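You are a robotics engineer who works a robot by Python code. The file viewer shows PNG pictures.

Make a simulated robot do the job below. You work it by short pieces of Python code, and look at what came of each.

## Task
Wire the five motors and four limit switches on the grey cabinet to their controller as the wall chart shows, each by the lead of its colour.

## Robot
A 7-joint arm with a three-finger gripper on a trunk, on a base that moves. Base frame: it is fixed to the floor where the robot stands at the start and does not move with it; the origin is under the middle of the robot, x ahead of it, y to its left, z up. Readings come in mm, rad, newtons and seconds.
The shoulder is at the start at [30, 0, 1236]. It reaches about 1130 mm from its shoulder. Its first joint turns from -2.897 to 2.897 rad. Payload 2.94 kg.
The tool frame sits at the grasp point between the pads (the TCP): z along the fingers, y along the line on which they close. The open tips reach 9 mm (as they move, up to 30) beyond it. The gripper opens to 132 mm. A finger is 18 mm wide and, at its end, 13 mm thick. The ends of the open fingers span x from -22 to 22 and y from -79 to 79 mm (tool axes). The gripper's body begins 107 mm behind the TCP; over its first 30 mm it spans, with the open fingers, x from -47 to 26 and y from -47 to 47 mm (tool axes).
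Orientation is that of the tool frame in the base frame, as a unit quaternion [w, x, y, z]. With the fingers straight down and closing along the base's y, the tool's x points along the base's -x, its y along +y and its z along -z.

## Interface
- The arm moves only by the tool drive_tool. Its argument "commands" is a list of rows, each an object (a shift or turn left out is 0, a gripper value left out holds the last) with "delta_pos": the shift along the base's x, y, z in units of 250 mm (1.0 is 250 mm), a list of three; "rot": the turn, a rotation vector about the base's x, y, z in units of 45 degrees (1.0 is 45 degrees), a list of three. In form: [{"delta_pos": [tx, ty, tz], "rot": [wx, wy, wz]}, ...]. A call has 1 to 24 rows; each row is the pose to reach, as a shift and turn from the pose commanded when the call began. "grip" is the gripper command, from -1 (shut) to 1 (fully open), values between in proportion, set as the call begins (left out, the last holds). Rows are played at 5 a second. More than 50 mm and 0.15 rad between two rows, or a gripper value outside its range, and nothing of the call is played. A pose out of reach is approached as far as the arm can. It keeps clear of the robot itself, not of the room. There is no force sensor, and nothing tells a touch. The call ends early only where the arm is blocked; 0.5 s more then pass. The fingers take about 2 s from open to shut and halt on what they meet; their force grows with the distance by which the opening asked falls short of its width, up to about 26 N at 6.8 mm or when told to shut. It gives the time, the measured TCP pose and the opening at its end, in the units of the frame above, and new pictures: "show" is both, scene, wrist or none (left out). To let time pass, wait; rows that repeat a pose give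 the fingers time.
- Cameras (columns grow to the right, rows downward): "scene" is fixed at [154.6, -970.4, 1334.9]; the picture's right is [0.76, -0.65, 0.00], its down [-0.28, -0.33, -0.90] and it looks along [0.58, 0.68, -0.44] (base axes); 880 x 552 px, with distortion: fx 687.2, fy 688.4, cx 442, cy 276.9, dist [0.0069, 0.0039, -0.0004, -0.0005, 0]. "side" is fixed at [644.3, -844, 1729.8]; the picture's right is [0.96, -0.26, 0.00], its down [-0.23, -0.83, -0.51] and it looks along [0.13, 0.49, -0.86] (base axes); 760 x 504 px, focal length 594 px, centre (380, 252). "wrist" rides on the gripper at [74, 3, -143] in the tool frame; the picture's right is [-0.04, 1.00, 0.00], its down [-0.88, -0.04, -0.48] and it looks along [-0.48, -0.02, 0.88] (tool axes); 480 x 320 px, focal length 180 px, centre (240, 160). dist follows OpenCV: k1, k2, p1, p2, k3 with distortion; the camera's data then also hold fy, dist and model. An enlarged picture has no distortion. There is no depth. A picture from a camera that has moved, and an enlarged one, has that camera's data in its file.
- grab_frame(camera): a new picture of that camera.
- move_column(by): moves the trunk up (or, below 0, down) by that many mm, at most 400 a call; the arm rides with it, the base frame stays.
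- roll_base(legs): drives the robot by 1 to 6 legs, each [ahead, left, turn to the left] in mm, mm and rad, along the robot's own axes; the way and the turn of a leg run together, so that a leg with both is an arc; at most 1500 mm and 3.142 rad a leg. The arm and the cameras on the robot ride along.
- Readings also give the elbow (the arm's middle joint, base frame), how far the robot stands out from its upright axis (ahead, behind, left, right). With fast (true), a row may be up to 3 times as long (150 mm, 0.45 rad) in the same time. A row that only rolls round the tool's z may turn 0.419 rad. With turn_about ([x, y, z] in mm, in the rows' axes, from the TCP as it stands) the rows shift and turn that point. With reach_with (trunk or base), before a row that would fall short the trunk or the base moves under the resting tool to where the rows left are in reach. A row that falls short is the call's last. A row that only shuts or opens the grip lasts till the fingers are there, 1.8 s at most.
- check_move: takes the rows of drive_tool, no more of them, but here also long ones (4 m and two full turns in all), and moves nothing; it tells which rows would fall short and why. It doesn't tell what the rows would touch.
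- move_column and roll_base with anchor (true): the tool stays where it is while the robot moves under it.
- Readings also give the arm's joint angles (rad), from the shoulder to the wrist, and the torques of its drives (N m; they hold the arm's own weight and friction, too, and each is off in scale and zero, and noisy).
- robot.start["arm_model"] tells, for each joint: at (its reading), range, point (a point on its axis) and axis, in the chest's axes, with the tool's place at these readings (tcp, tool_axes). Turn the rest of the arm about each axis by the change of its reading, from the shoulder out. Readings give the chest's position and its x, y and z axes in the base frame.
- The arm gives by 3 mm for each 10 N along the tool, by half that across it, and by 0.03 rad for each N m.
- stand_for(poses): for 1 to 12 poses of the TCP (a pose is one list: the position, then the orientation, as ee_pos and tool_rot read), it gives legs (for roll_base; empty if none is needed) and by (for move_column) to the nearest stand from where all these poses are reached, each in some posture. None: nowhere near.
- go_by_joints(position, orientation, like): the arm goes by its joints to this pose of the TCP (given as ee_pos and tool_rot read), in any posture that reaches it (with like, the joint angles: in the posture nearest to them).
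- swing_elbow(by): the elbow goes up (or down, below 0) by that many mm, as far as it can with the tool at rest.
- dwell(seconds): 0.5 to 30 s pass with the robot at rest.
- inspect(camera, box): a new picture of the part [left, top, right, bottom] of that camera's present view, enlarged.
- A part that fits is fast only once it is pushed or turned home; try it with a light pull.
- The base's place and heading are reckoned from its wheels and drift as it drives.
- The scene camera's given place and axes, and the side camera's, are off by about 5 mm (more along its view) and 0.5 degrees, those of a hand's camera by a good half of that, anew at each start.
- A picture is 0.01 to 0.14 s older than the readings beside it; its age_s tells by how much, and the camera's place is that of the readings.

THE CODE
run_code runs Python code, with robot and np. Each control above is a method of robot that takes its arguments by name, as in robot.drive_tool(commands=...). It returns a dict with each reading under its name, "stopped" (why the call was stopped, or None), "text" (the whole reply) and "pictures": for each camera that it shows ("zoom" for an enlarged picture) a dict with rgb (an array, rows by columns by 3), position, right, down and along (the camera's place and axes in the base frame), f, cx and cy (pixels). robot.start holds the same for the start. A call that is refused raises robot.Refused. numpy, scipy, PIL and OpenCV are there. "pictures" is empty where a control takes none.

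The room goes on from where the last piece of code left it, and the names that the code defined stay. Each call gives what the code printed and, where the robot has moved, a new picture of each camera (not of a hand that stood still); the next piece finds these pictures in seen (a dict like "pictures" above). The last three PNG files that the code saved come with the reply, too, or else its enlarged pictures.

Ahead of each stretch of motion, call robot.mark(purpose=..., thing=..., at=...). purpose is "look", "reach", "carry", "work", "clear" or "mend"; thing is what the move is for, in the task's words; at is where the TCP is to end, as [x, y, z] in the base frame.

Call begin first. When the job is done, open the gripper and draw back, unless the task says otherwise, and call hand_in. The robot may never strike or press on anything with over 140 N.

Request:
begin()

```text
The code runs in /workdir/runs/start0.
time: 0.0
ee_pos: [395.2, -304.7, 1050.7]
tool_rot: [-0.001, 0.001, 1.0, 0.001]
grip_width: 132.2
joint angles: [0.698, 0.096, 0.506, 1.869, 0.002, 0.668, -0.7]
joint torques: [-0.73, -20.08, -17.66, -8.29, 0.26, -0.04, -0.02]
elbow: [167.9, -117.7, 1620.2]
trunk travel left (down, up): [-300.0, 240.0]
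robot x, y, heading: [-0.8, 3.4, 0.005]
stands out: [462.0, 270.0, 272.0, 393.0]
chest position: [3.4, -2.5, 1235.5]
chest axes: [[1.0, 0.0, -0.0031], [0.0, 1.0, 0.0012], [0.0031, -0.0012, 1.0]]
at 0 s; pictures: scene, wrist, side
```

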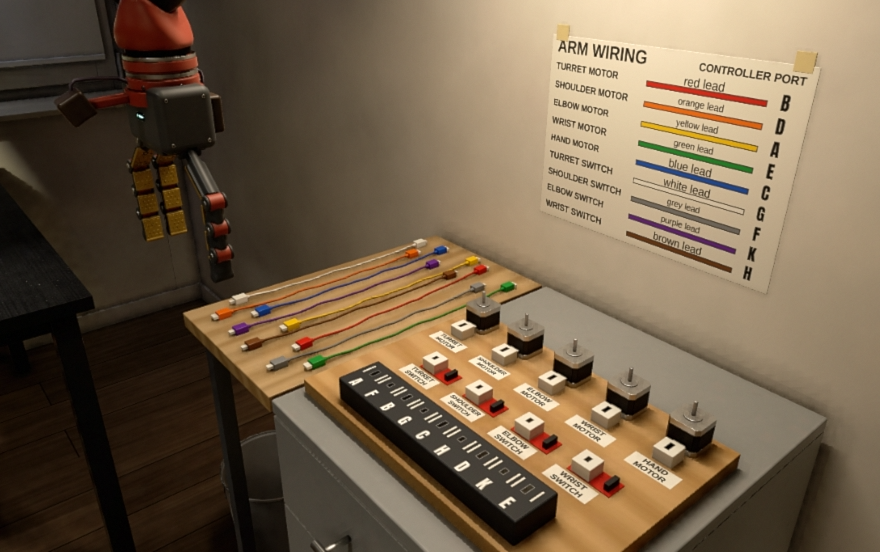

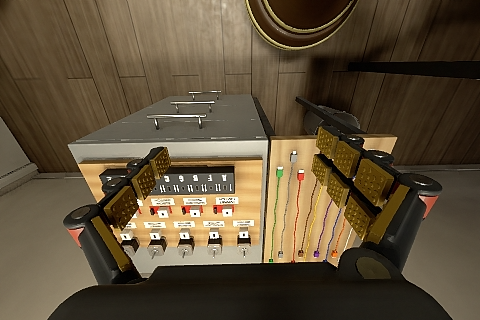

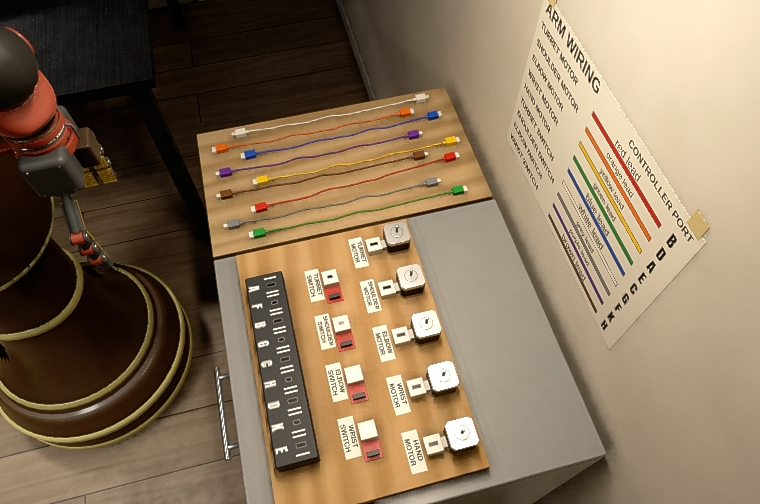

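```python
import json
print(robot.start.keys())
print({k:v for k,v in robot.start.items() if k not in('pictures','text')})
for c,p in robot.start['pictures'].items(): print(c,{k:v for k,v in p.items() if k!='rgb'})
from PIL import Image
def z(cam,box,name):
    r=robot.inspect(camera=cam,box=box)
    p=r['pictures']['zoom']
    Image.fromarray(p['rgb']).save(name+'.png')
    print(name,p['rgb'].shape,{k:v for k,v in p.items() if k!='rgb'})
    return p
a=z('scene',[530,20,830,300],'chart')
b=z('scene',[330,280,750,552],'board')
c=z('side',[190,80,500,260],'leads')
```

```text
dict_keys(['stopped', 'text', 'time', 'ee_pos', 'tool_rot', 'grip_width', 'joint angles', 'joint torques', 'elbow', 'trunk travel left (down, up)', 'robot x, y, heading', 'stands out', 'chest position', 'chest axes', 'pictures', 'arm_model'])
{'stopped': None, 'time': 0.0, 'ee_pos': [395.2, -304.7, 1050.7], 'tool_rot': [-0.001, 0.001, 1.0, 0.001], 'grip_width': 132.2, 'joint angles': [0.698, 0.096, 0.506, 1.869, 0.002, 0.668, -0.7], 'joint torques': [-0.73, -20.08, -17.66, -8.29, 0.26, -0.04, -0.02], 'elbow': [167.9, -117.7, 1620.2], 'trunk travel left (down, up)': [-300.0, 240.0], 'robot x, y, heading': [-0.8, 3.4, 0.005], 'stands out': [462.0, 270.0, 272.0, 393.0], 'chest position': [3.4, -2.5, 1235.5], 'chest axes': [[1.0, 0.0, -0.0031], [0.0, 1.0, 0.0012], [0.0031, -0.0012, 1.0]], 'arm_model': {'at': [0.69813, 0.09687, 0.50649, 1.86872, 0.00175, 0.66759, -0.69953], 'range': [[-2.86234, 2.86234], [-1.46608, 2.05949], [-0.45379, 1.65806], [0.03491, 2.56563], [-2.86234, 2.86234], [-2.00713, 2.00713], [-3.00197, 3.00197]], 'point': [[26.7, 1.3, -176.8], [26.1, 1.5, 1.2], [42.0, -12.1, 223.8], [164.9, -115.4, 384.8], [252.9, -189.2, 307.4], [387.0, -301.4, 87.8], [387.4, -301.5, 17.8]], 'axis': [[0.0031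, -0.0012, -1.0], [0.6428, 0.7661, 0.0011], [0.6428, 0.7661, 0.0011], [0.6428, 0.7661, 0.0011], [0.4778, -0.3998, -0.7822], [0.6438, 0.7652, 0.0021], [0.0051, -0.0015, -1.0]], 'slides': [False, False, False, False, False, False, False], 'tcp': [388.4, -301.8, -180.2], 'tool_axes': [[-1.0, 0.0, -0.0051], [0.0, 1.0, -0.0015], [0.0051, -0.0015, -1.0]]}}
scene {'position': array([ 154.6, -970.4, 1334.9]), 'right': array([ 0.7605, -0.6493,  0.    ]), 'down': array([-0.2845, -0.3332, -0.8989]), 'along': array([ 0.5837,  0.6836, -0.4382]), 'f': 687.2, 'cx': 442.0, 'cy': 276.9, 'fy': 688.4, 'dist': array([ 0.0069,  0.0039, -0.0004, -0.0005,  0.    ]), 'model': 'radial', 'age_s': 0.027}
wrist {'position': array([ 321.7, -300.1, 1193.1]), 'right': array([0.0448, 0.999 , 0.0016]), 'down': array([ 0.8792, -0.0403,  0.4747]), 'along': array([ 0.4743, -0.0199, -0.8802]), 'f': 179.5, 'cx': 240.0, 'cy': 160.0, 'age_s': 0.029}
side {'position': array([ 644.3, -844. , 1729.8]), 'right': array([ 0.9644, -0.2645,  0.    ]), 'down': array([-0.2278, -0.8304, -0.5084]), 'along': array([ 0.1345,  0.4903, -0.8611]), 'f': 594.2, 'cx': 380.0, 'cy': 252.0, 'age_s': 0.025}
chart (548, 880, 3) {'position': array([ 154.6, -970.4, 1334.9]), 'right': array([ 0.7605, -0.6493,  0.    ]), 'down': array([-0.2845, -0.3332, -0.8989]), 'along': array([ 0.5837,  0.6836, -0.4382]), 'f': 1349.7, 'cx': 5.7, 'cy': 502.9, 'age_s': 0.027}
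board (548, 880, 3) {'position': array([ 154.6, -970.4, 1334.9]), 'right': array([ 0.7605, -0.6493,  0.    ]), 'down': array([-0.2845, -0.3332, -0.8989]), 'along': array([ 0.5837,  0.6836, -0.4382]), 'f': 1388.6, 'cx': 242.1, 'cy': -6.3, 'age_s': 0.027}
leads (504, 760, 3) {'position': array([ 644.3, -844. , 1729.8]), 'right': array([ 0.9644, -0.2645,  0.    ]), 'down': array([-0.2278, -0.8304, -0.5084]), 'along': array([ 0.1345,  0.4903, -0.8611]), 'f': 1456.7, 'cx': 465.8, 'cy': 453.0, 'age_s': 0.025}
at 0 s; pictures: chart.png, board.png, leads.png
```

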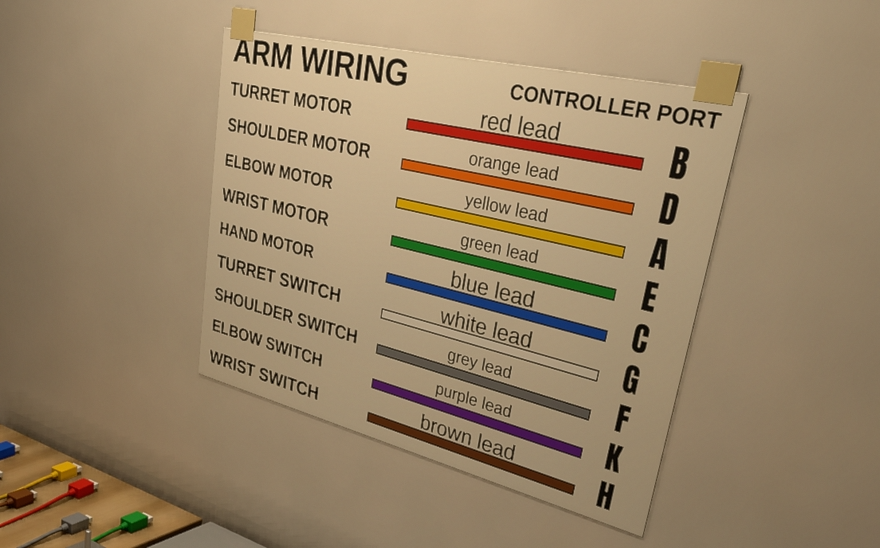

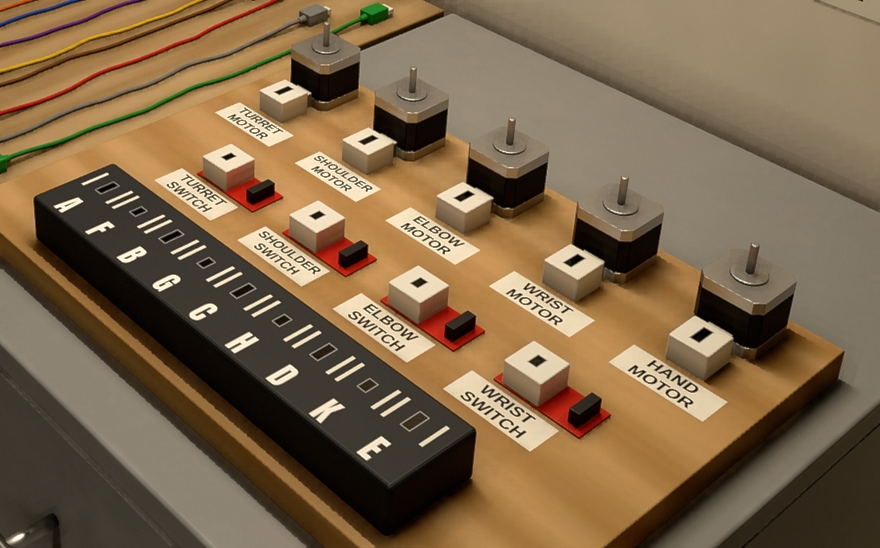

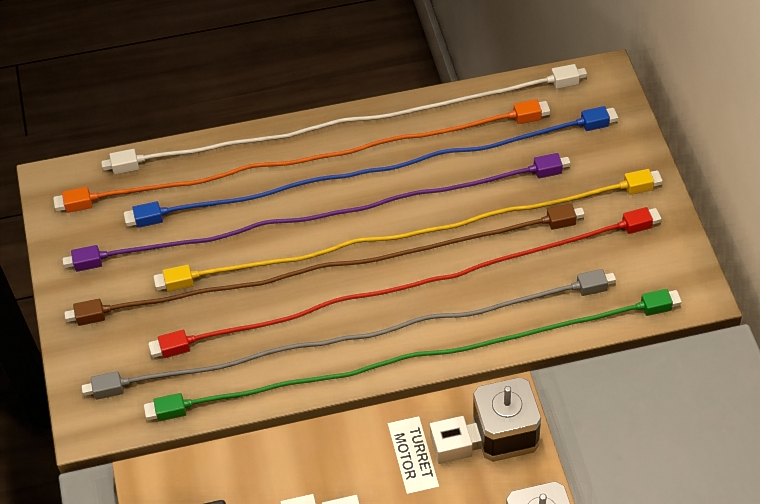

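```python
a=z('side',[200,125,320,245],'p1')
b=z('side',[370,85,490,205],'p2')
c=z('scene',[200,285,340,385],'p3')
```

```text
p1 (504, 760, 3) {'position': array([ 644.3, -844. , 1729.8]), 'right': array([ 0.9644, -0.2645,  0.    ]), 'down': array([-0.2278, -0.8304, -0.5084]), 'along': array([ 0.1345,  0.4903, -0.8611]), 'f': 2495.5, 'cx': 884.0, 'cy': 533.4, 'age_s': 0.025}
p2 (504, 760, 3) {'position': array([ 644.3, -844. , 1729.8]), 'right': array([ 0.9644, -0.2645,  0.    ]), 'down': array([-0.2278, -0.8304, -0.5084]), 'along': array([ 0.1345,  0.4903, -0.8611]), 'f': 2495.5, 'cx': 170.0, 'cy': 701.4, 'age_s': 0.025}
p3 (548, 880, 3) {'position': array([ 154.6, -970.4, 1334.9]), 'right': array([ 0.7605, -0.6493,  0.    ]), 'down': array([-0.2845, -0.3332, -0.8989]), 'along': array([ 0.5837,  0.6836, -0.4382]), 'f': 3775.5, 'cx': 1383.7, 'cy': -44.4, 'age_s': 0.027}
at 0 s; pictures: p1.png, p2.png, p3.png
```

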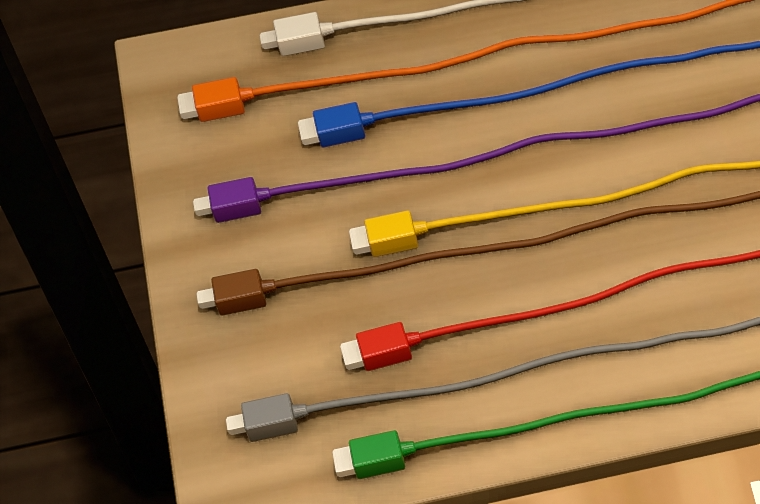

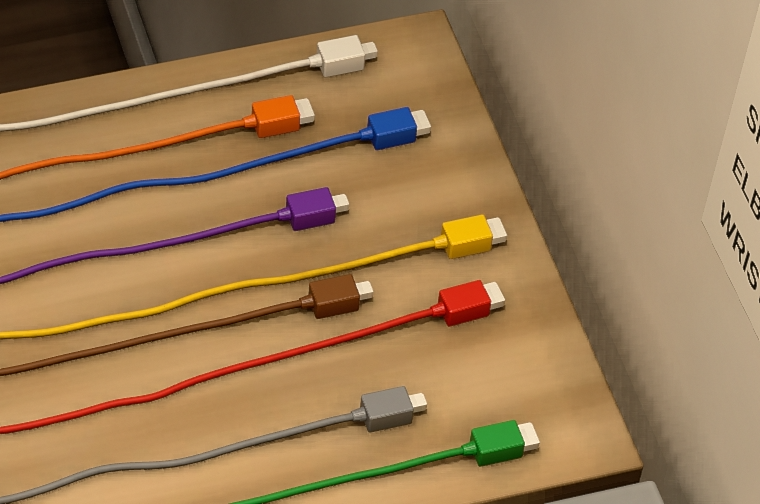

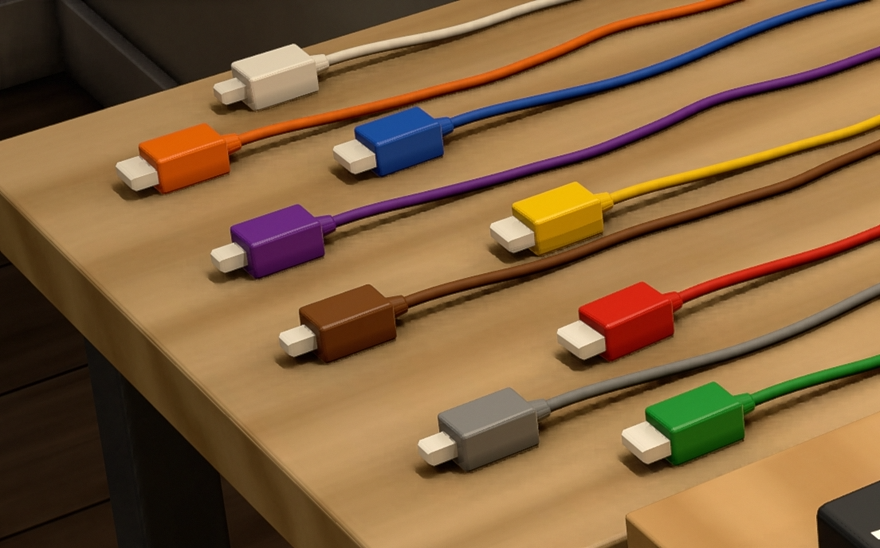

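```python
a=z('side',[230,255,380,365],'p1')
b=z('side',[250,360,400,480],'p2')
c=z('side',[340,210,490,330],'p3')
```

```text
p1 (504, 760, 3) {'position': array([ 644.3, -844. , 1729.8]), 'right': array([ 0.9644, -0.2645,  0.    ]), 'down': array([-0.2278, -0.8304, -0.5084]), 'along': array([ 0.1345,  0.4903, -0.8611]), 'f': 2722.4, 'cx': 723.6, 'cy': -13.7, 'age_s': 0.025}
p2 (504, 760, 3) {'position': array([ 644.3, -844. , 1729.8]), 'right': array([ 0.9644, -0.2645,  0.    ]), 'down': array([-0.2278, -0.8304, -0.5084]), 'along': array([ 0.1345,  0.4903, -0.8611]), 'f': 2495.5, 'cx': 611.0, 'cy': -453.6, 'age_s': 0.025}
p3 (504, 760, 3) {'position': array([ 644.3, -844. , 1729.8]), 'right': array([ 0.9644, -0.2645,  0.    ]), 'down': array([-0.2278, -0.8304, -0.5084]), 'along': array([ 0.1345,  0.4903, -0.8611]), 'f': 2495.5, 'cx': 233.0, 'cy': 176.4, 'age_s': 0.025}
at 0 s; pictures: p1.png, p2.png, p3.png
```

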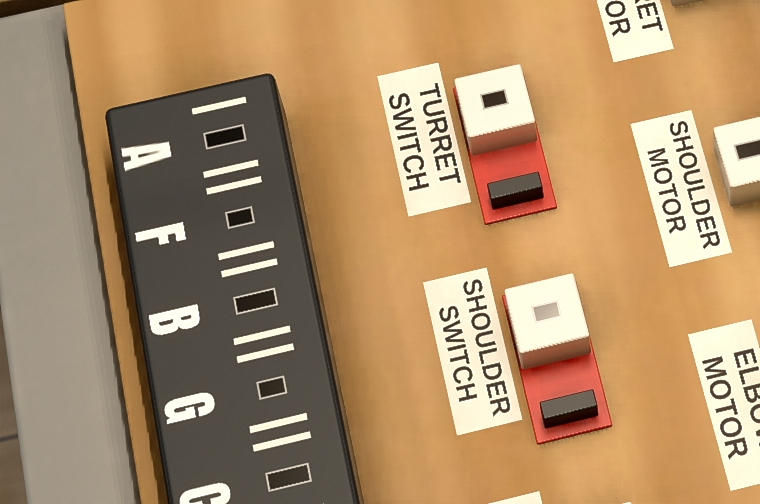

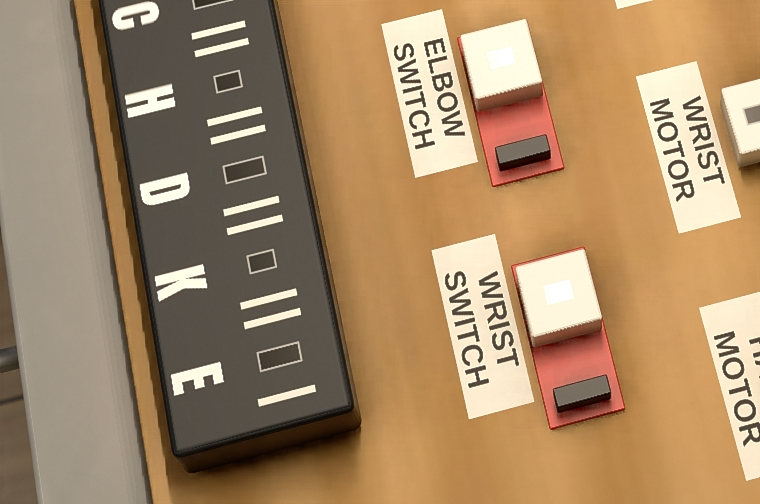

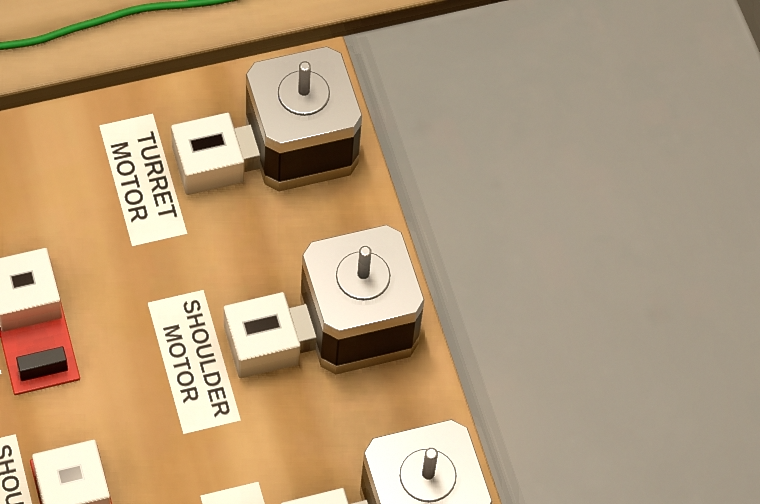

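```python
import cv2, pickle, os
from scipy.spatial.transform import Rotation as Rot
from scipy.optimize import least_squares
from PIL import Image, ImageDraw
np.set_printoptions(precision=2,suppress=True,linewidth=160)
def zz(cam,box):
    return robot.inspect(camera=cam,box=[int(round(b)) for b in box])['pictures']['zoom']
def camR(p):
    R=np.array([p['right'],p['down'],p['along']],float)
    u,s,vt=np.linalg.svd(R); return u@vt
def mosaic(cam,box,scale=5.0):
    # pinhole mosaic at 'scale' times
    base=robot.start['pictures'][cam]
    H,W=base['rgb'].shape[:2]
    tw,th=int(W/scale),int(H/scale)
    f=base['f']*scale
    cx=(base['cx']-box[0])*scale; cy=(base['cy']-box[1])*scale
    ow,oh=int((box[2]-box[0])*scale),int((box[3]-box[1])*scale)
    out=np.zeros((oh,ow,3),np.uint8)
    y=box[1]; last=None
    while y<box[3]:
        x=box[0]
        while x<box[2]:
            x0=min(x,W-tw); y0=min(y,H-th)
            p=zz(cam,[x0,y0,x0+tw,y0+th]); last=p
            s=f/p['f']
            M=np.array([[s,0,cx-s*p['cx']+0.5*s-0.5],[0,s,cy-s*p['cy']+0.5*s-0.5]])
            w=cv2.warpAffine(p['rgb'],M,(ow,oh),flags=cv2.INTER_CUBIC)
            m=cv2.warpAffine(np.ones(p['rgb'].shape[:2],np.uint8)*255,M,(ow,oh))
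            m=cv2.erode(m,np.ones((5,5),np.uint8))==255
            out[m]=w[m]
            x+=tw-6
        y+=th-6
    return dict(rgb=out,position=last['position'],right=last['right'],down=last['down'],along=last['along'],f=f,cx=cx,cy=cy)
S0=mosaic('scene',[190,225,760,552],5)
D0=mosaic('side',[190,80,510,504],5)
print(S0['rgb'].shape,D0['rgb'].shape)
Image.fromarray(S0['rgb']).save('S0.png');Image.fromarray(D0['rgb']).save('D0.png')
r=robot.grab_frame(camera='scene'); print(r['time'] if 'time' in r else r['text'])
```

```text
(1635, 2850, 3) (2120, 1600, 3)
taken
at 0 s; pictures: none, as the robot has not moved
```

View /workdir/runs/start0/S0.png

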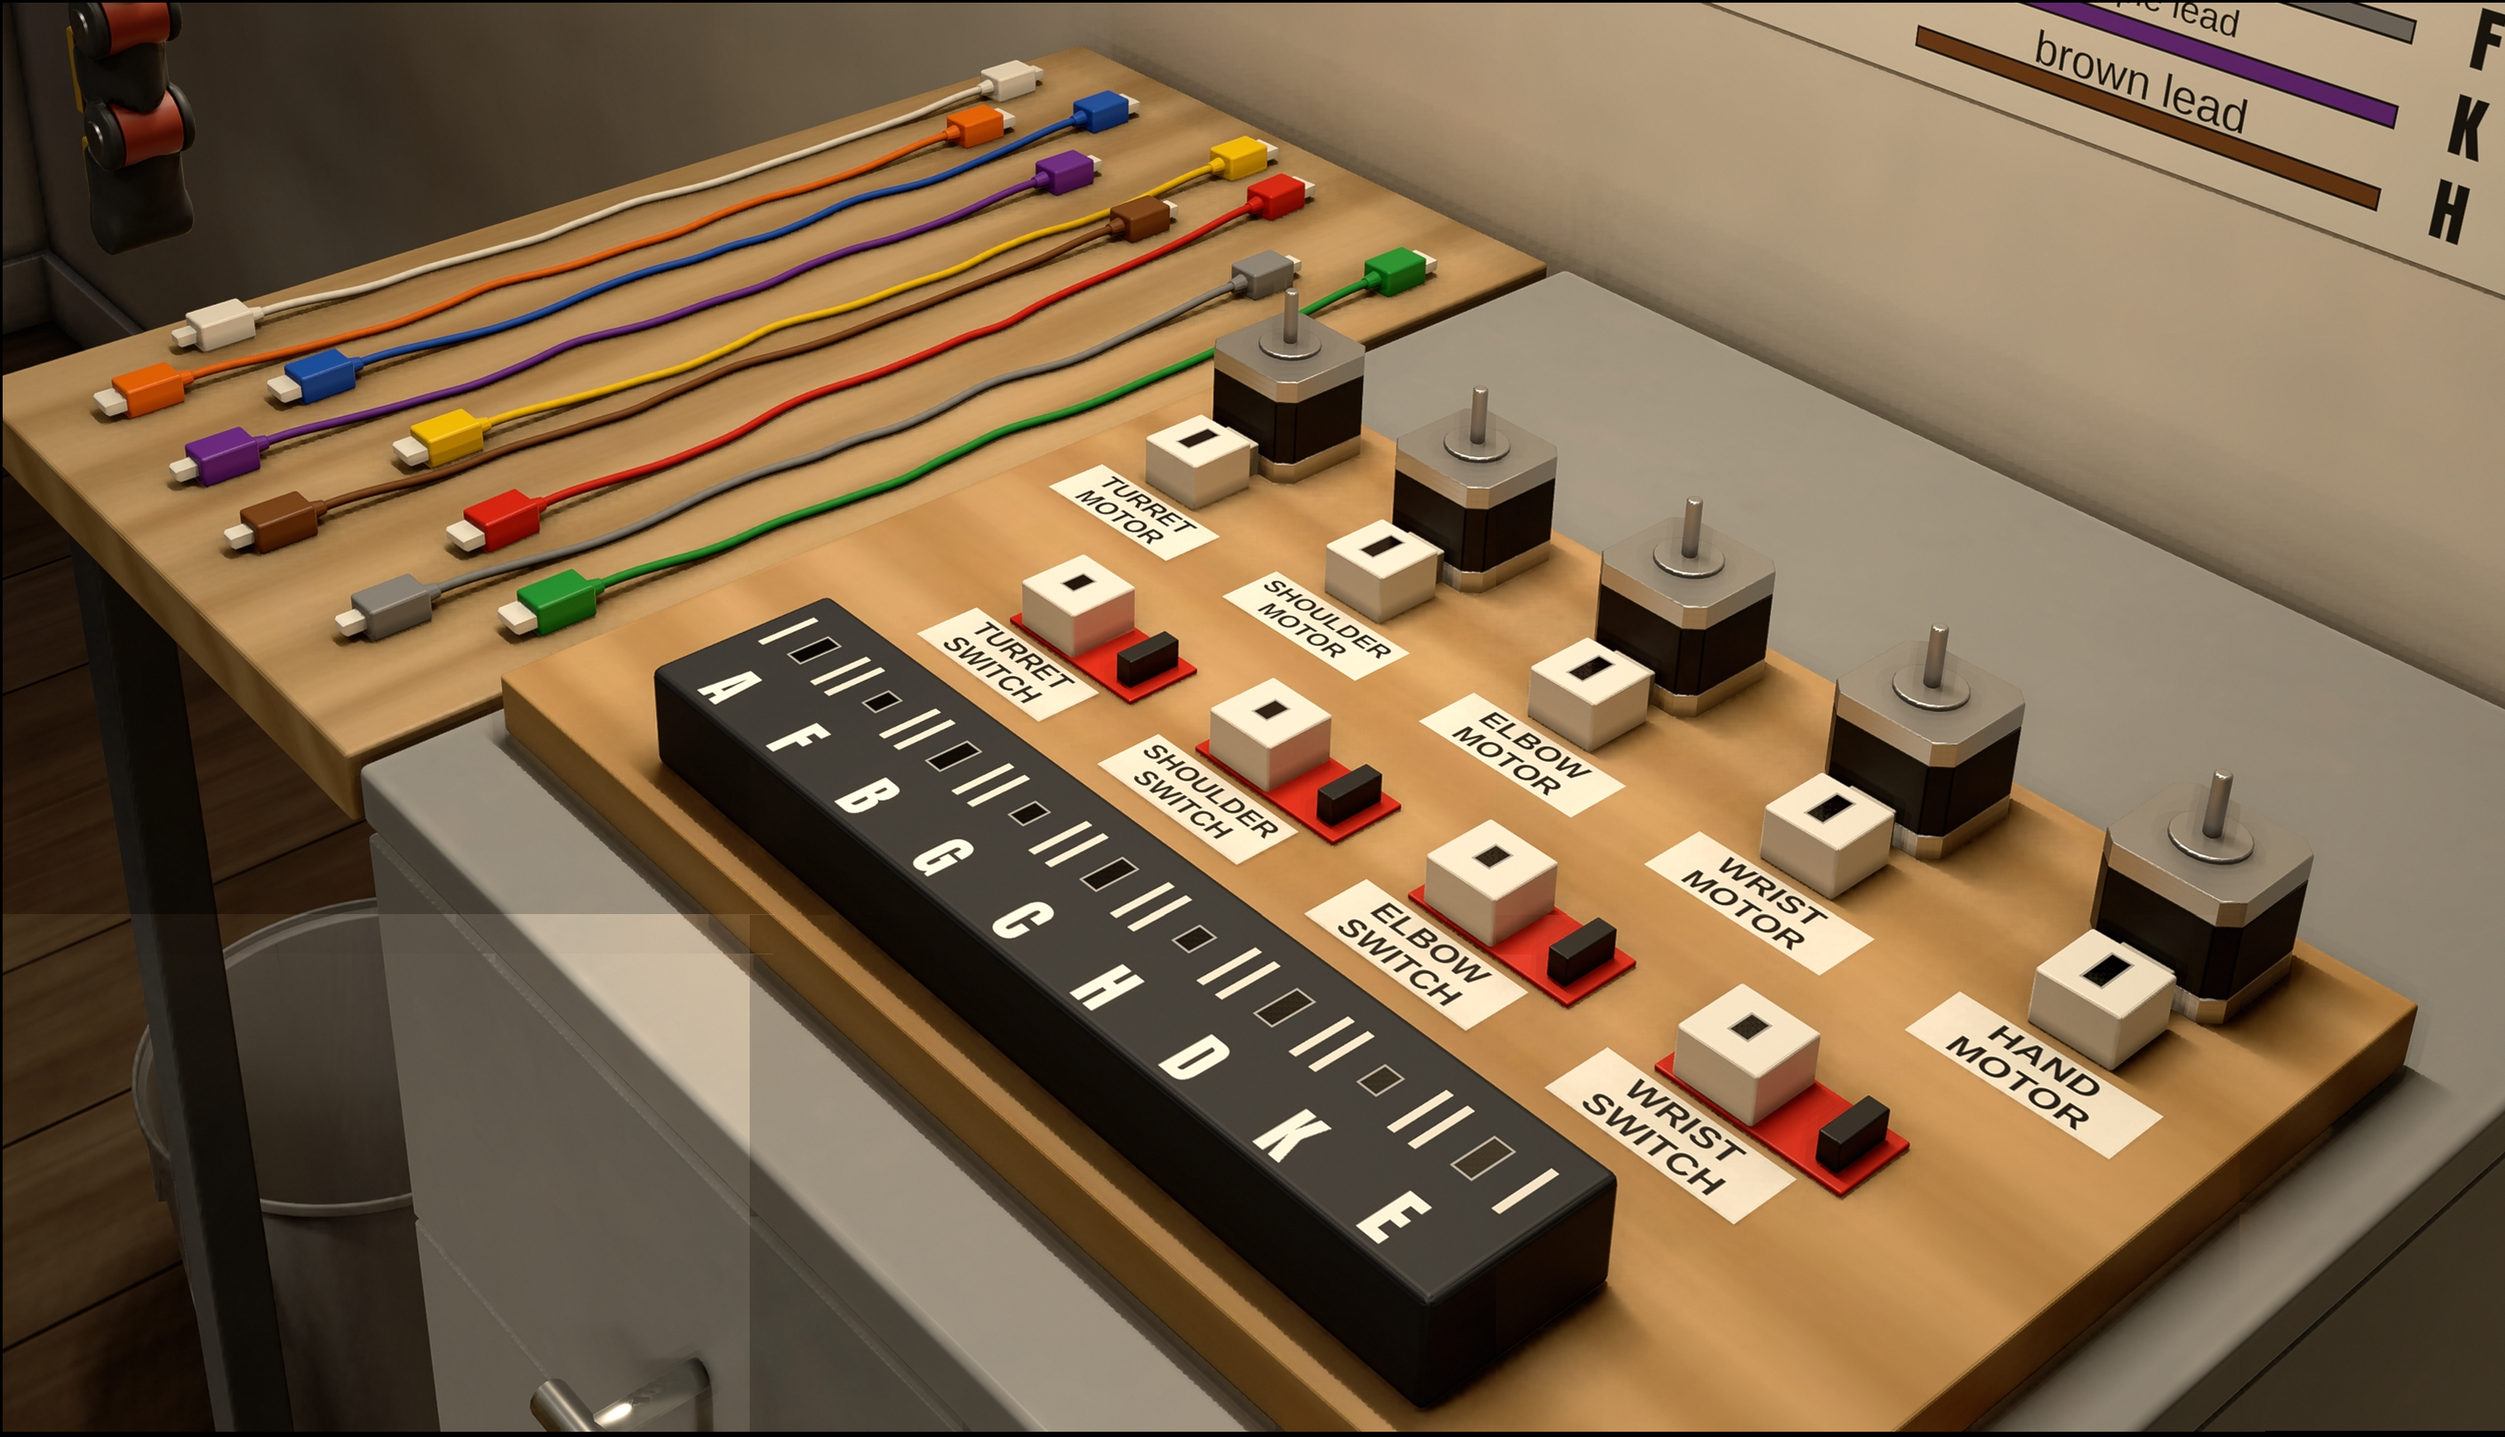

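View /workdir/runs/start0/D0.png

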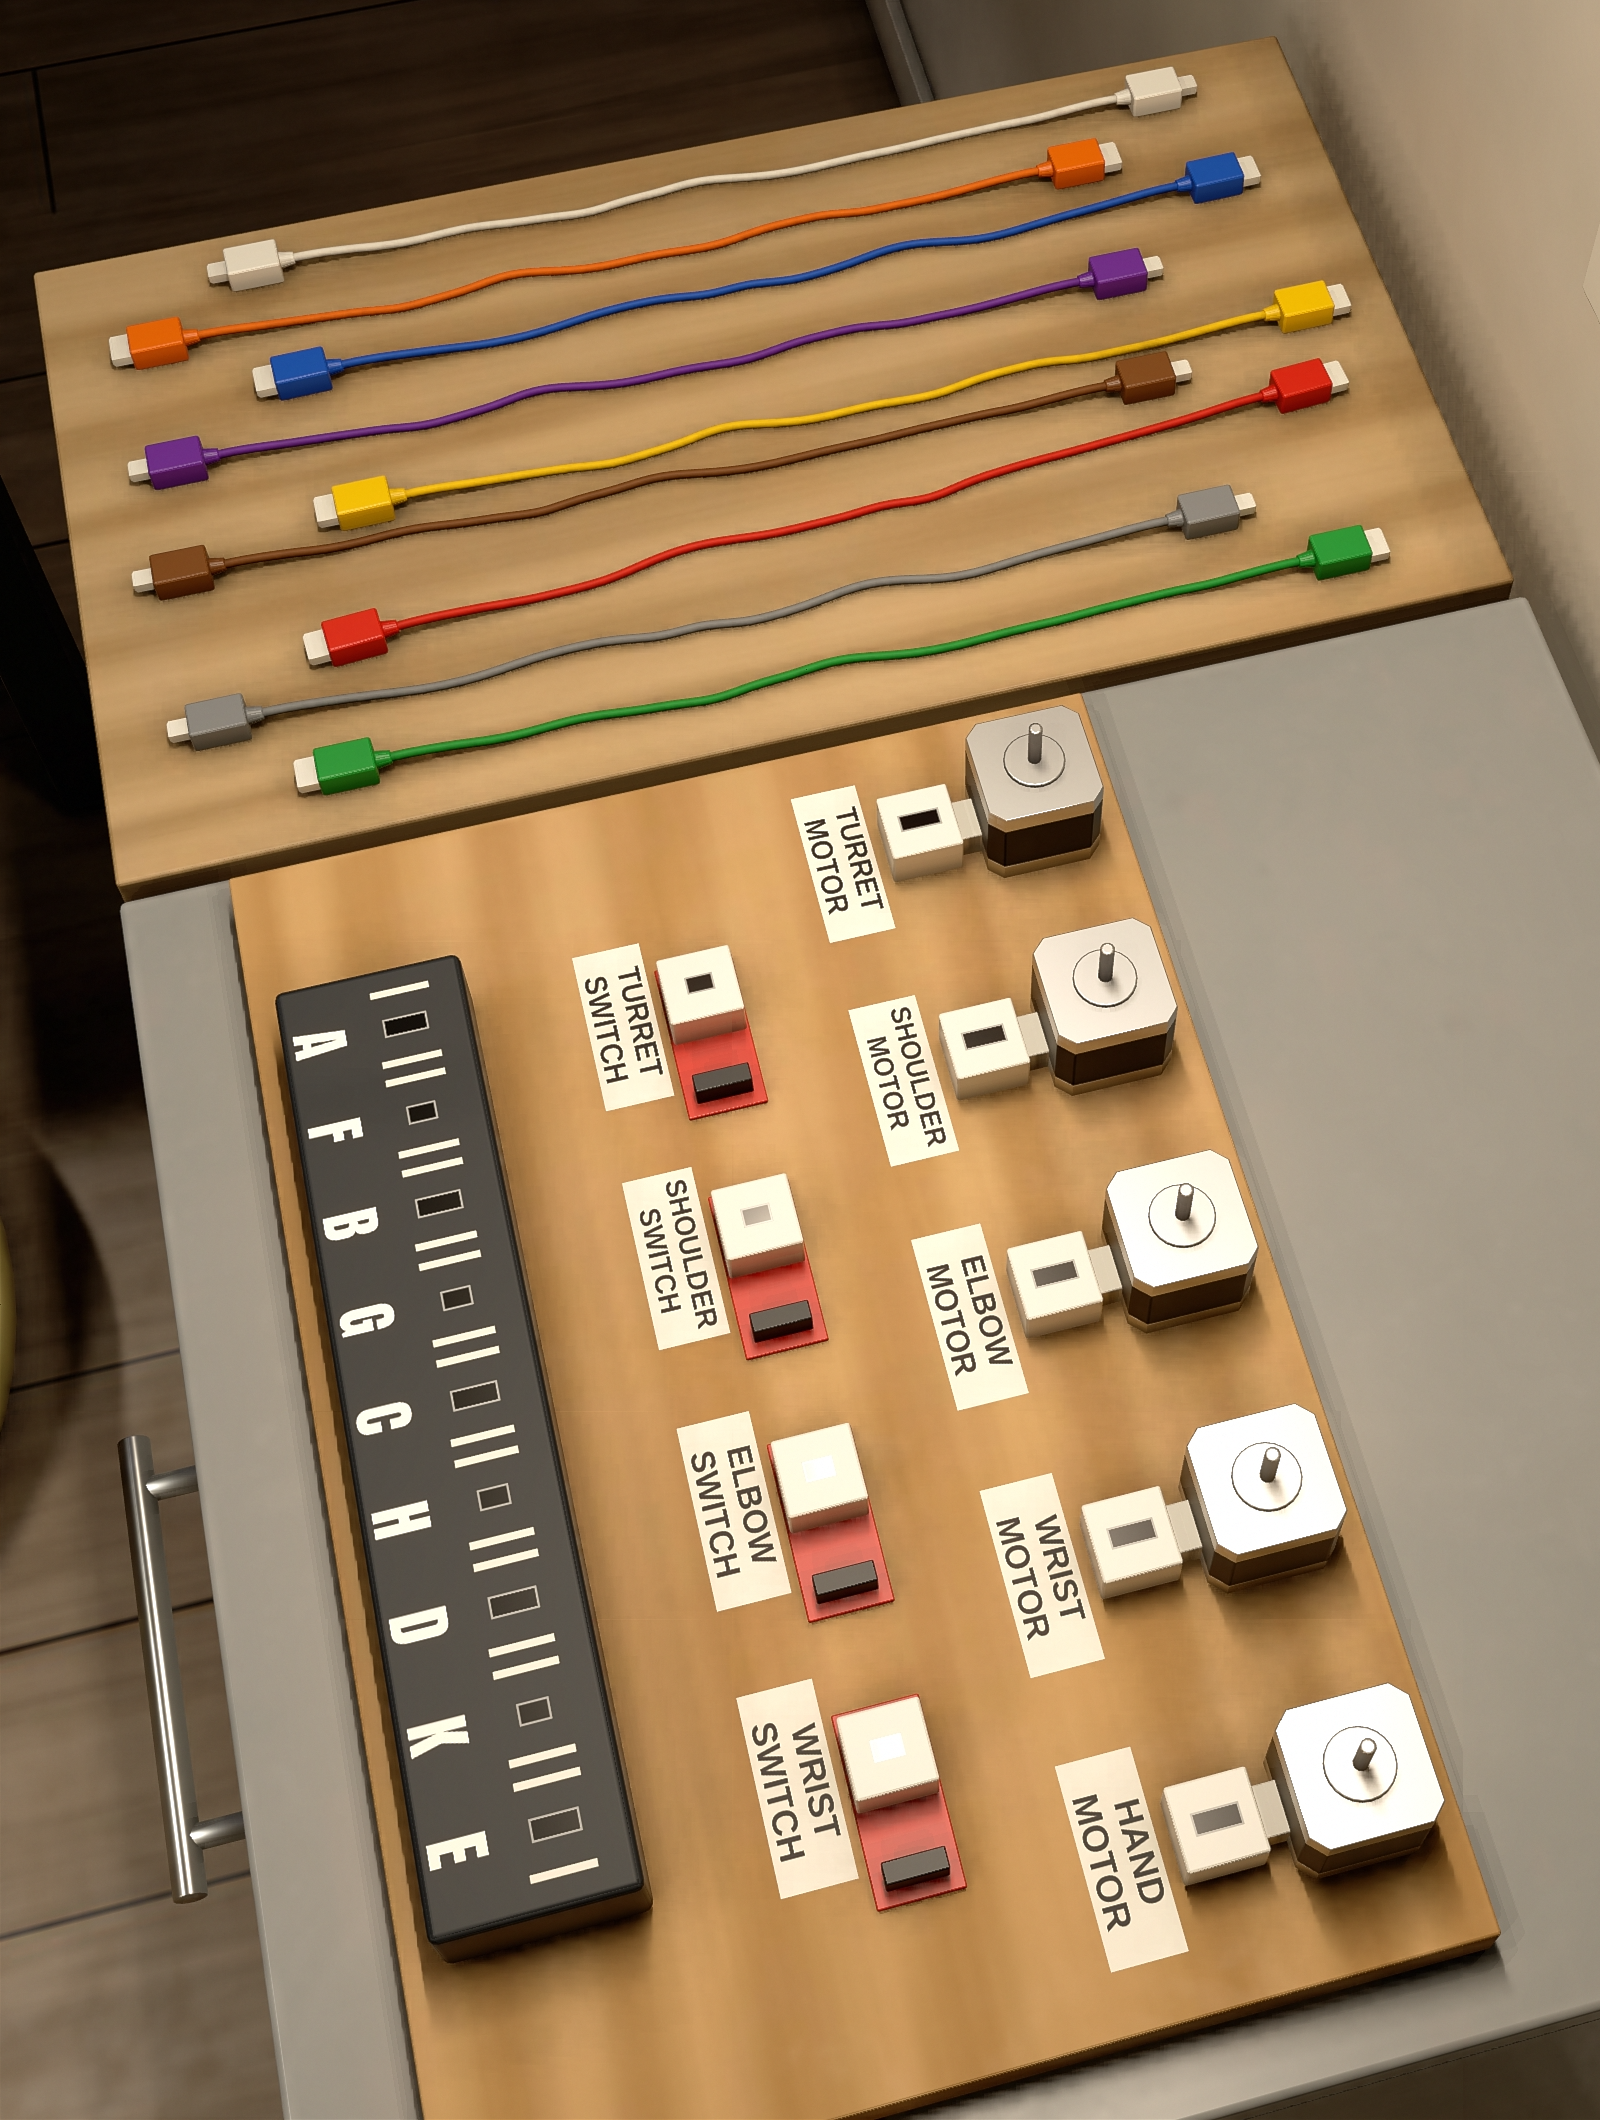

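```python
def mkcam(p): return dict(C=np.array(p['position'],float),R=camR(p),f=p['f'],cx=p['cx'],cy=p['cy'])
def ray(c,uv):
    d=c['R'].T@np.array([(uv[0]-c['cx'])/c['f'],(uv[1]-c['cy'])/c['f'],1.0]); return d/np.linalg.norm(d)
def proj(c,X):
    X=np.atleast_2d(X); q=(X-c['C'])@c['R'].T
    return np.squeeze(np.stack([c['cx']+c['f']*q[:,0]/q[:,2],c['cy']+c['f']*q[:,1]/q[:,2]],1))
def tri(obs):
    A=np.zeros((3,3));b=np.zeros(3)
    for c,uv in obs:
        d=ray(c,uv);M=np.eye(3)-np.outer(d,d);A+=M;b+=M@c['C']
    X=np.linalg.solve(A,b)
    e=[np.linalg.norm(np.cross(X-c['C'],ray(c,uv))) for c,uv in obs]
    return X,e
def onz(c,uv,z):
    d=ray(c,uv); return c['C']+d*(z-c['C'][2])/d[2]
k=2850/2538
F={'A':((825,658),(405,1023)),'F':((893,710),(422,1112)),'B':((965,766),(439,1203)),'G':((1042,824),(457,1298)),'C':((1124,886),(475,1395)),'H':((1209,951),(494,1497)),'D':((1301,1021),(514,1602)),'K':((1398,1094),(534,1711)),'E':((1503,1173),(555,1824)),
'TM':((1214,444),(919,819)),'SM':((1399,554),(983,1037)),'EM':((1612,677),(1054,1273)),'WM':((1853,819),(1131,1533)),'HM':((2134,984),(1216,1818)),
'TS':((1093,590),(699,983)),'SS':((1288,718),(757,1215)),'ES':((1511,867),(819,1469)),'WS':((1772,1041),(887,1747)),
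's1':((1308,295),(1035,729)),'s2':((1499,395),(1107,949)),'s3':((1716,508),(1186,1189)),'s4':((1964,637),(1272,1453)),'s5':((2252,785),(1368,1745)),
'b1':((510,688),(230,880)),'b2':((2449,1018),(1499,1935)),'t1':((352,768),(118,886)),'t2':((1098,45),(1275,36)),'t3':((1567,270),(1512,580)),'c1':((1587,275),(1524,598)),'c2':((367,779),(121,905)),
'l1':((930,641),(572,958)),'l2':((990,616),(639,944)),'l3':((1113,701),(674,1097)),'l4':((1052,730),(606,1111)),
'h1':((1931,1043),(1055,1766)),'h2':((1986,1006),(1131,1748)),'h3':((2191,1131),(1188,1951)),'h4':((2137,1173),(1112,1972)),
'm1':((2192,900),(1268,1752)),'k1':((664,680),(277,997)),'k2':((838,606),(458,956)),'k3':((1637,1192),(643,1887)),'k4':((1447,1316),(430,1942)),
'hm_a':((2062,986),(1164,1788)),'hm_b':((2121,941),(1249,1768)),'hm_c':((2204,990),(1269,1848)),'hm_d':((2146,1034),(1183,1869)),
'ws_a':((1699,1041),(836,1716)),'ws_b':((1765,997),(919,1697)),'ws_c':((1843,1045),(938,1778)),'ws_d':((1777,1091),(853,1798))}
F.pop('m1')
F={n:(np.array(a)*k,np.array(b,float)) for n,(a,b) in F.items()}
cS,cD=mkcam(S0),mkcam(D0)
P0={}
for n,(a,b) in F.items():
    X,e=tri([(cS,a),(cD,b)]);P0[n]=X;print(n,X,np.round(e[0]*2,1))
W0=zz('wrist',[60,130,420,320]);Image.fromarray(W0['rgb']).save('w.png');print({k:v for k,v in W0.items() if k!='rgb'})
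g=zz('scene',[40,0,300,290]);Image.fromarray(g['rgb']).save('g.png')
```

```text
A [ 585.67 -334.76  819.1 ] 8.2
F [ 585.21 -369.62  819.02] 8.7
B [ 584.78 -404.1   818.49] 8.6
G [ 584.41 -439.09  818.55] 8.7
C [ 584.09 -473.76  818.38] 8.1
H [ 583.55 -508.56  818.39] 8.5
D [ 583.28 -543.31  818.07] 8.3
K [ 582.78 -578.1   818.31] 8.2
E [ 582.45 -612.95  818.28] 7.8
TM [ 781.31 -291.05  800.33] 7.9
SM [ 779.84 -383.27  799.89] 8.1
EM [ 779.01 -475.58  800.12] 7.6
WM [ 777.71 -567.75  799.89] 7.9
HM [ 776.8  -659.96  799.43] 7.5
TS [ 688.13 -336.75  801.42] 8.1
SS [ 687.22 -428.88  801.54] 8.5
ES [ 685.96 -520.81  801.13] 8.6
WS [ 684.98 -612.78  800.46] 7.8
s1 [ 824.22 -291.79  844.54] 8.0
s2 [ 823.21 -383.79  843.96] 7.9
s3 [ 822.37 -475.77  843.47] 7.6
s4 [ 821.2  -567.95  843.27] 7.4
s5 [ 820.2  -660.44  843.48] 7.3
b1 [ 531.24 -238.5   782.31] 8.3
b2 [ 852.42 -712.01  779.82] 8.1
t1 [ 486.84 -214.65  759.12] 9.5
t2 [1053.28   95.81  755.38] 6.8
t3 [1049.81 -216.77  752.12] 7.5
c1 [1050.72 -227.18  753.43] 7.6
c2 [ 487.11 -223.91  759.99] 9.3
l1 [ 646.66 -304.73  783.6 ] 8.4
l2 [ 671.35 -304.75  782.6 ] 8.7
l3 [ 670.03 -368.72  783.44] 9.2
l4 [ 645.79 -367.93  783.33] 8.7
h1 [ 735.39 -627.9   781.54] 7.6
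h2 [ 760.08 -628.38  780.68] 8.2
h3 [ 758.95 -691.59  781.23] 8.0
h4 [ 734.78 -691.33  781.56] 8.0
k1 [ 544.13 -311.77  817.52] 8.9
k2 [ 607.72 -311.41  816.32] 9.4
k3 [ 603.73 -636.71  816.14] 8.8
k4 [ 540.18 -636.09  818.54] 8.6
hm_a [ 764.43 -646.59  796.91] 7.6
hm_b [ 791.23 -647.49  798.13] 8.7
hm_c [ 789.82 -672.68  798.54] 7.2
hm_d [ 762.83 -672.06  798.54] 6.3
ws_a [ 672.21 -599.17  798.77] 7.4
ws_b [ 698.48 -600.03  799.2 ] 8.2
ws_c [ 697.67 -625.86  800.53] 8.2
ws_d [ 671.13 -625.17  800.37] 7.3
{'position': array([ 321.7, -300.1, 1193.1]), 'right': array([0.04, 1.  , 0.  ]), 'down': array([ 0.88, -0.04,  0.47]), 'along': array([ 0.47, -0.02, -0.88]), 'f': 239.3, 'cx': 240.0, 'cy': 106.7, 'age_s': 0.029}
at 0 s; pictures: w.png, g.png
```

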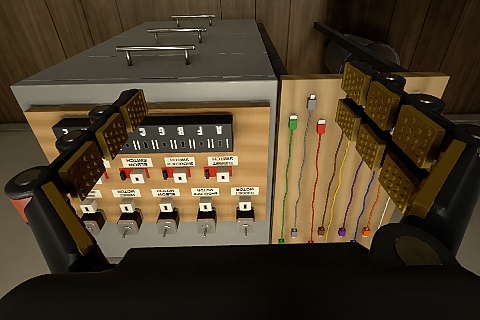

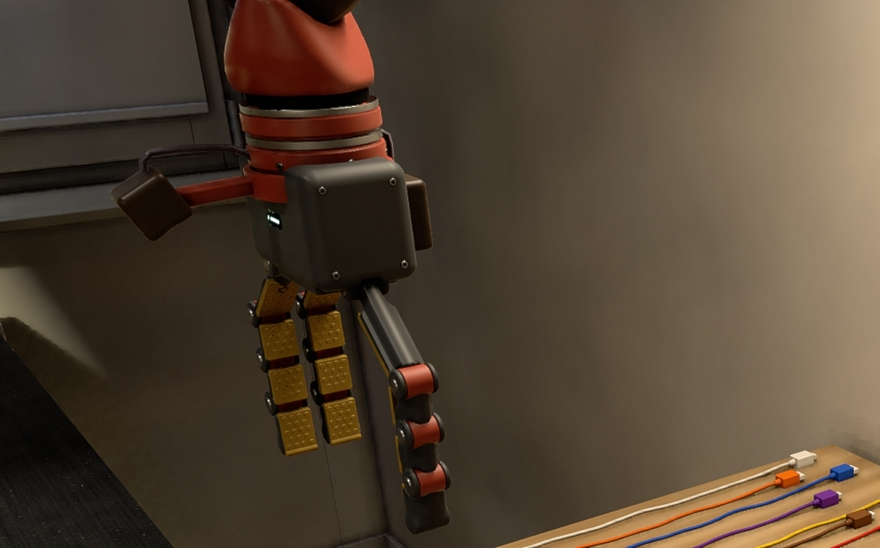

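```python
W0=mosaic('wrist',[90,140,380,275],5)
Image.fromarray(W0['rgb']).save('W0.png');print(W0['rgb'].shape)
g=zz('side',[0,110,140,280]);Image.fromarray(g['rgb']).save('g.png')
```

```text
(675, 1450, 3)
at 0 s; pictures: W0.png, g.png
```

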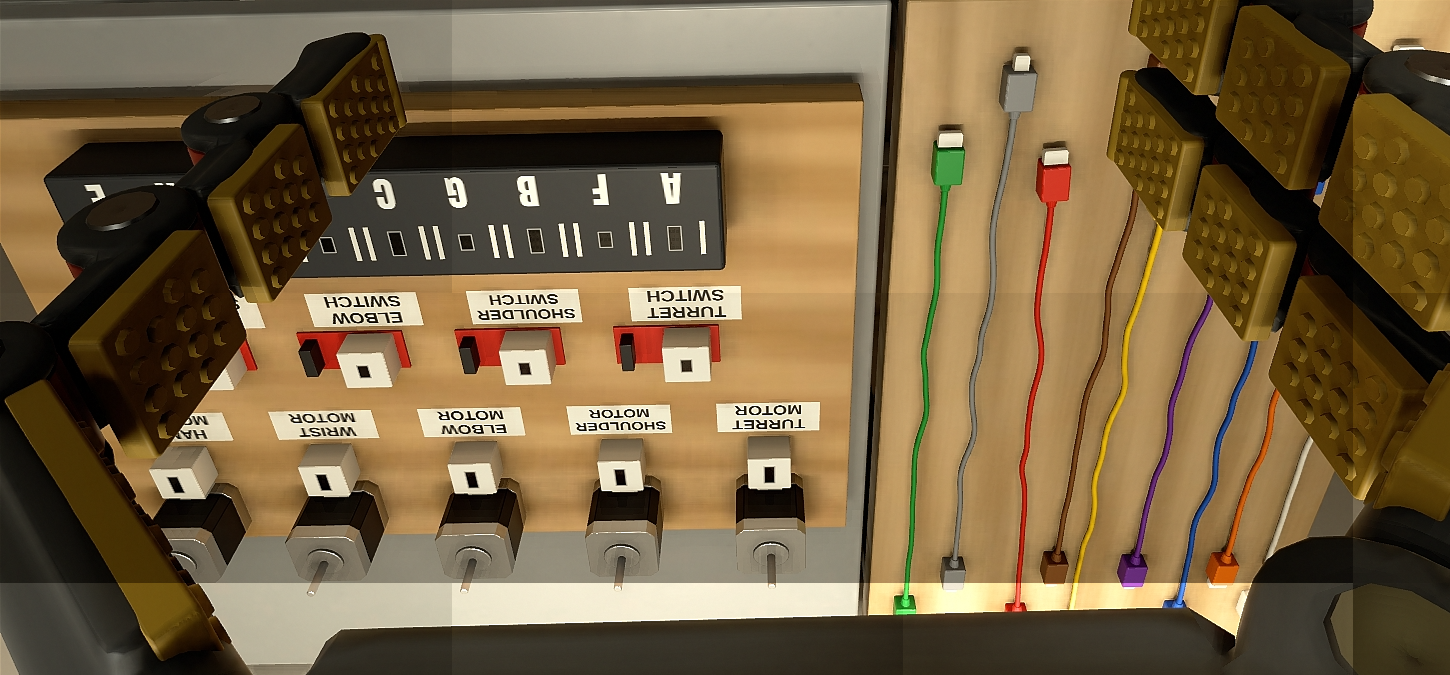

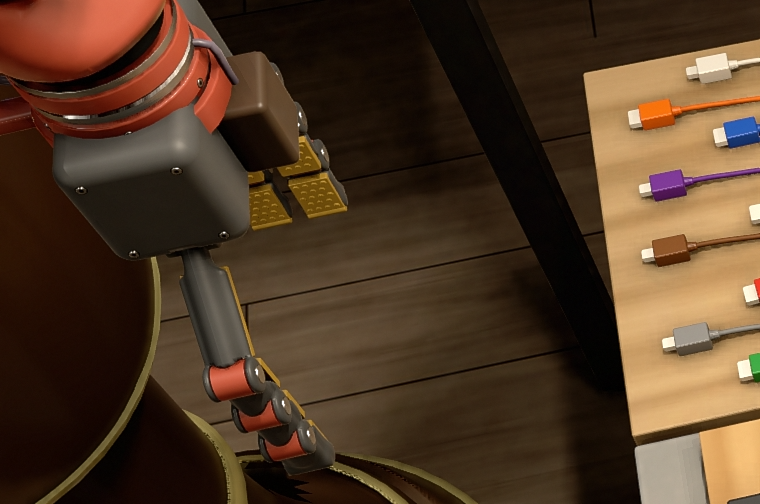

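```python
FW={'A':(675,238),'F':(605,240),'B':(535,241),'G':(466,242),'C':(396,243),'H':(328,245),'TS':(686,366),'SS':(525,369),'ES':(364,371),
'TM':(769,474),'SM':(620,477),'EM':(473,480),'WM':(323,482),'HM':(176,485),'s1':(772,585),'s2':(618,587),'s3':(465,590),'s4':(311,593),
'l1':(741,286),'l2':(741,319),'l3':(631,321),'l4':(628,287)}
cW0=mkcam(W0)
def pert(c,p):
    d=dict(c); d['C']=c['C']+p[:3]; d['R']=c['R']@Rot.from_rotvec(p[3:6]).as_matrix().T; return d
names=[n for n in F if not n.startswith(('k','hm_','ws_','c'))]
groups=[list('AFBGCHDKE'),['TM','SM','EM','WM','HM'],['TS','SS','ES','WS'],['s1','s2','s3','s4','s5'],['l1','l2','l3','l4','h1','h2','h3','h4'],['t1','t2','t3']]
def res(x):
    s,d,w=pert(cS,x[:6]),pert(cD,x[6:12]),pert(cW0,x[12:18])
    X=dict(zip(names,x[18:].reshape(-1,3)));r=[]
    for n in names:
        sg=3 if n[0] in 'tb' else 1.0
        r+=list((proj(s,X[n])-F[n][0])/sg/1.2)+list((proj(d,X[n])-F[n][1])/sg)
        if n in FW: r+=list((proj(w,X[n])-FW[n])/0.8)
    for g in groups:
        zz_=np.array([X[n][2] for n in g]); r+=list((zz_-zz_.mean())/0.2)
    r+=list(x[0:3]/4)+list(x[3:6]/0.006)+list(x[6:9]/4)+list(x[9:12]/0.006)+list(x[12:15]/2)+list(x[15:18]/0.0035)
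    return np.array(r)
x0=np.r_[np.zeros(18),np.concatenate([P0[n] for n in names])]
o=least_squares(res,x0,x_scale=np.r_[[1,1,1,.001,.001,.001]*3,np.ones(len(x0)-18)])
print(o.cost,len(o.fun));print(o.x[:18].reshape(3,6)*[1,1,1,57.3,57.3,57.3])
P1=dict(zip(names,o.x[18:].reshape(-1,3)))
for n in names: print(n,P1[n])
dS,dD=o.x[:6].copy(),o.x[6:12].copy()
def camOf(p,which): return pert(mkcam(p),dS if which=='scene' else dD)
a=zz('scene',[290,348,340,378]);b=zz('side',[240,218,285,248])
def up(p,box,s):
    im=Image.fromarray(p['rgb']).crop(box);im=im.resize((int(im.width*s),int(im.height*s)),Image.BICUBIC)
    q=dict(p);q['rgb']=np.array(im);q['f']=p['f']*s;q['cx']=(p['cx']-box[0]+.5)*s-.5;q['cy']=(p['cy']-box[1]+.5)*s-.5;return q
print(a['f'],b['f'])
Image.fromarray(a['rgb']).save('a.png');Image.fromarray(b['rgb']).save('b.png')
```

```text
18.105013415895368 240
[[ 4.62  0.2   4.2  -0.12 -0.41 -0.32]
 [-2.83 -1.41  0.72  0.12  0.12 -0.31]
 [-0.45  0.3  -1.23  0.06  0.1   0.17]]
A [ 587.07 -346.78  836.46]
F [ 586.44 -381.08  836.49]
B [ 585.64 -415.3   836.46]
G [ 585.05 -449.47  836.42]
C [ 584.4  -483.72  836.44]
H [ 583.78 -517.65  836.4 ]
D [ 583.17 -551.96  836.41]
K [ 582.51 -585.98  836.47]
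E [ 581.96 -620.21  836.49]
TM [ 778.5  -306.28  820.08]
SM [ 776.42 -396.78  820.08]
EM [ 775.2  -486.88  820.05]
WM [ 773.05 -577.48  820.14]
HM [ 771.45 -667.78  820.08]
TS [ 687.33 -349.98  820.31]
SS [ 685.86 -440.22  820.32]
ES [ 683.83 -530.55  820.29]
WS [ 682.1  -620.94  820.27]
s1 [ 820.68 -306.87  863.05]
s2 [ 818.86 -397.32  862.98]
s3 [ 817.31 -487.57  862.94]
s4 [ 815.43 -578.01  863.02]
s5 [ 813.95 -668.37  863.02]
b1 [ 534.36 -251.8   799.94]
b2 [ 844.73 -719.23  801.73]
t1 [ 490.97 -227.9   776.83]
t2 [1046.81   70.89  776.83]
t3 [1039.53 -237.53  776.82]
l1 [ 647.09 -317.78  802.13]
l2 [ 670.99 -318.67  802.09]
l3 [ 669.53 -380.96  802.21]
l4 [ 645.62 -380.15  802.14]
h1 [ 731.29 -636.12  802.15]
h2 [ 755.12 -636.92  802.07]
h3 [ 753.8  -698.61  802.17]
h4 [ 730.26 -698.16  802.19]
10869.8 9506.7
at 0 s; pictures: a.png, b.png
```

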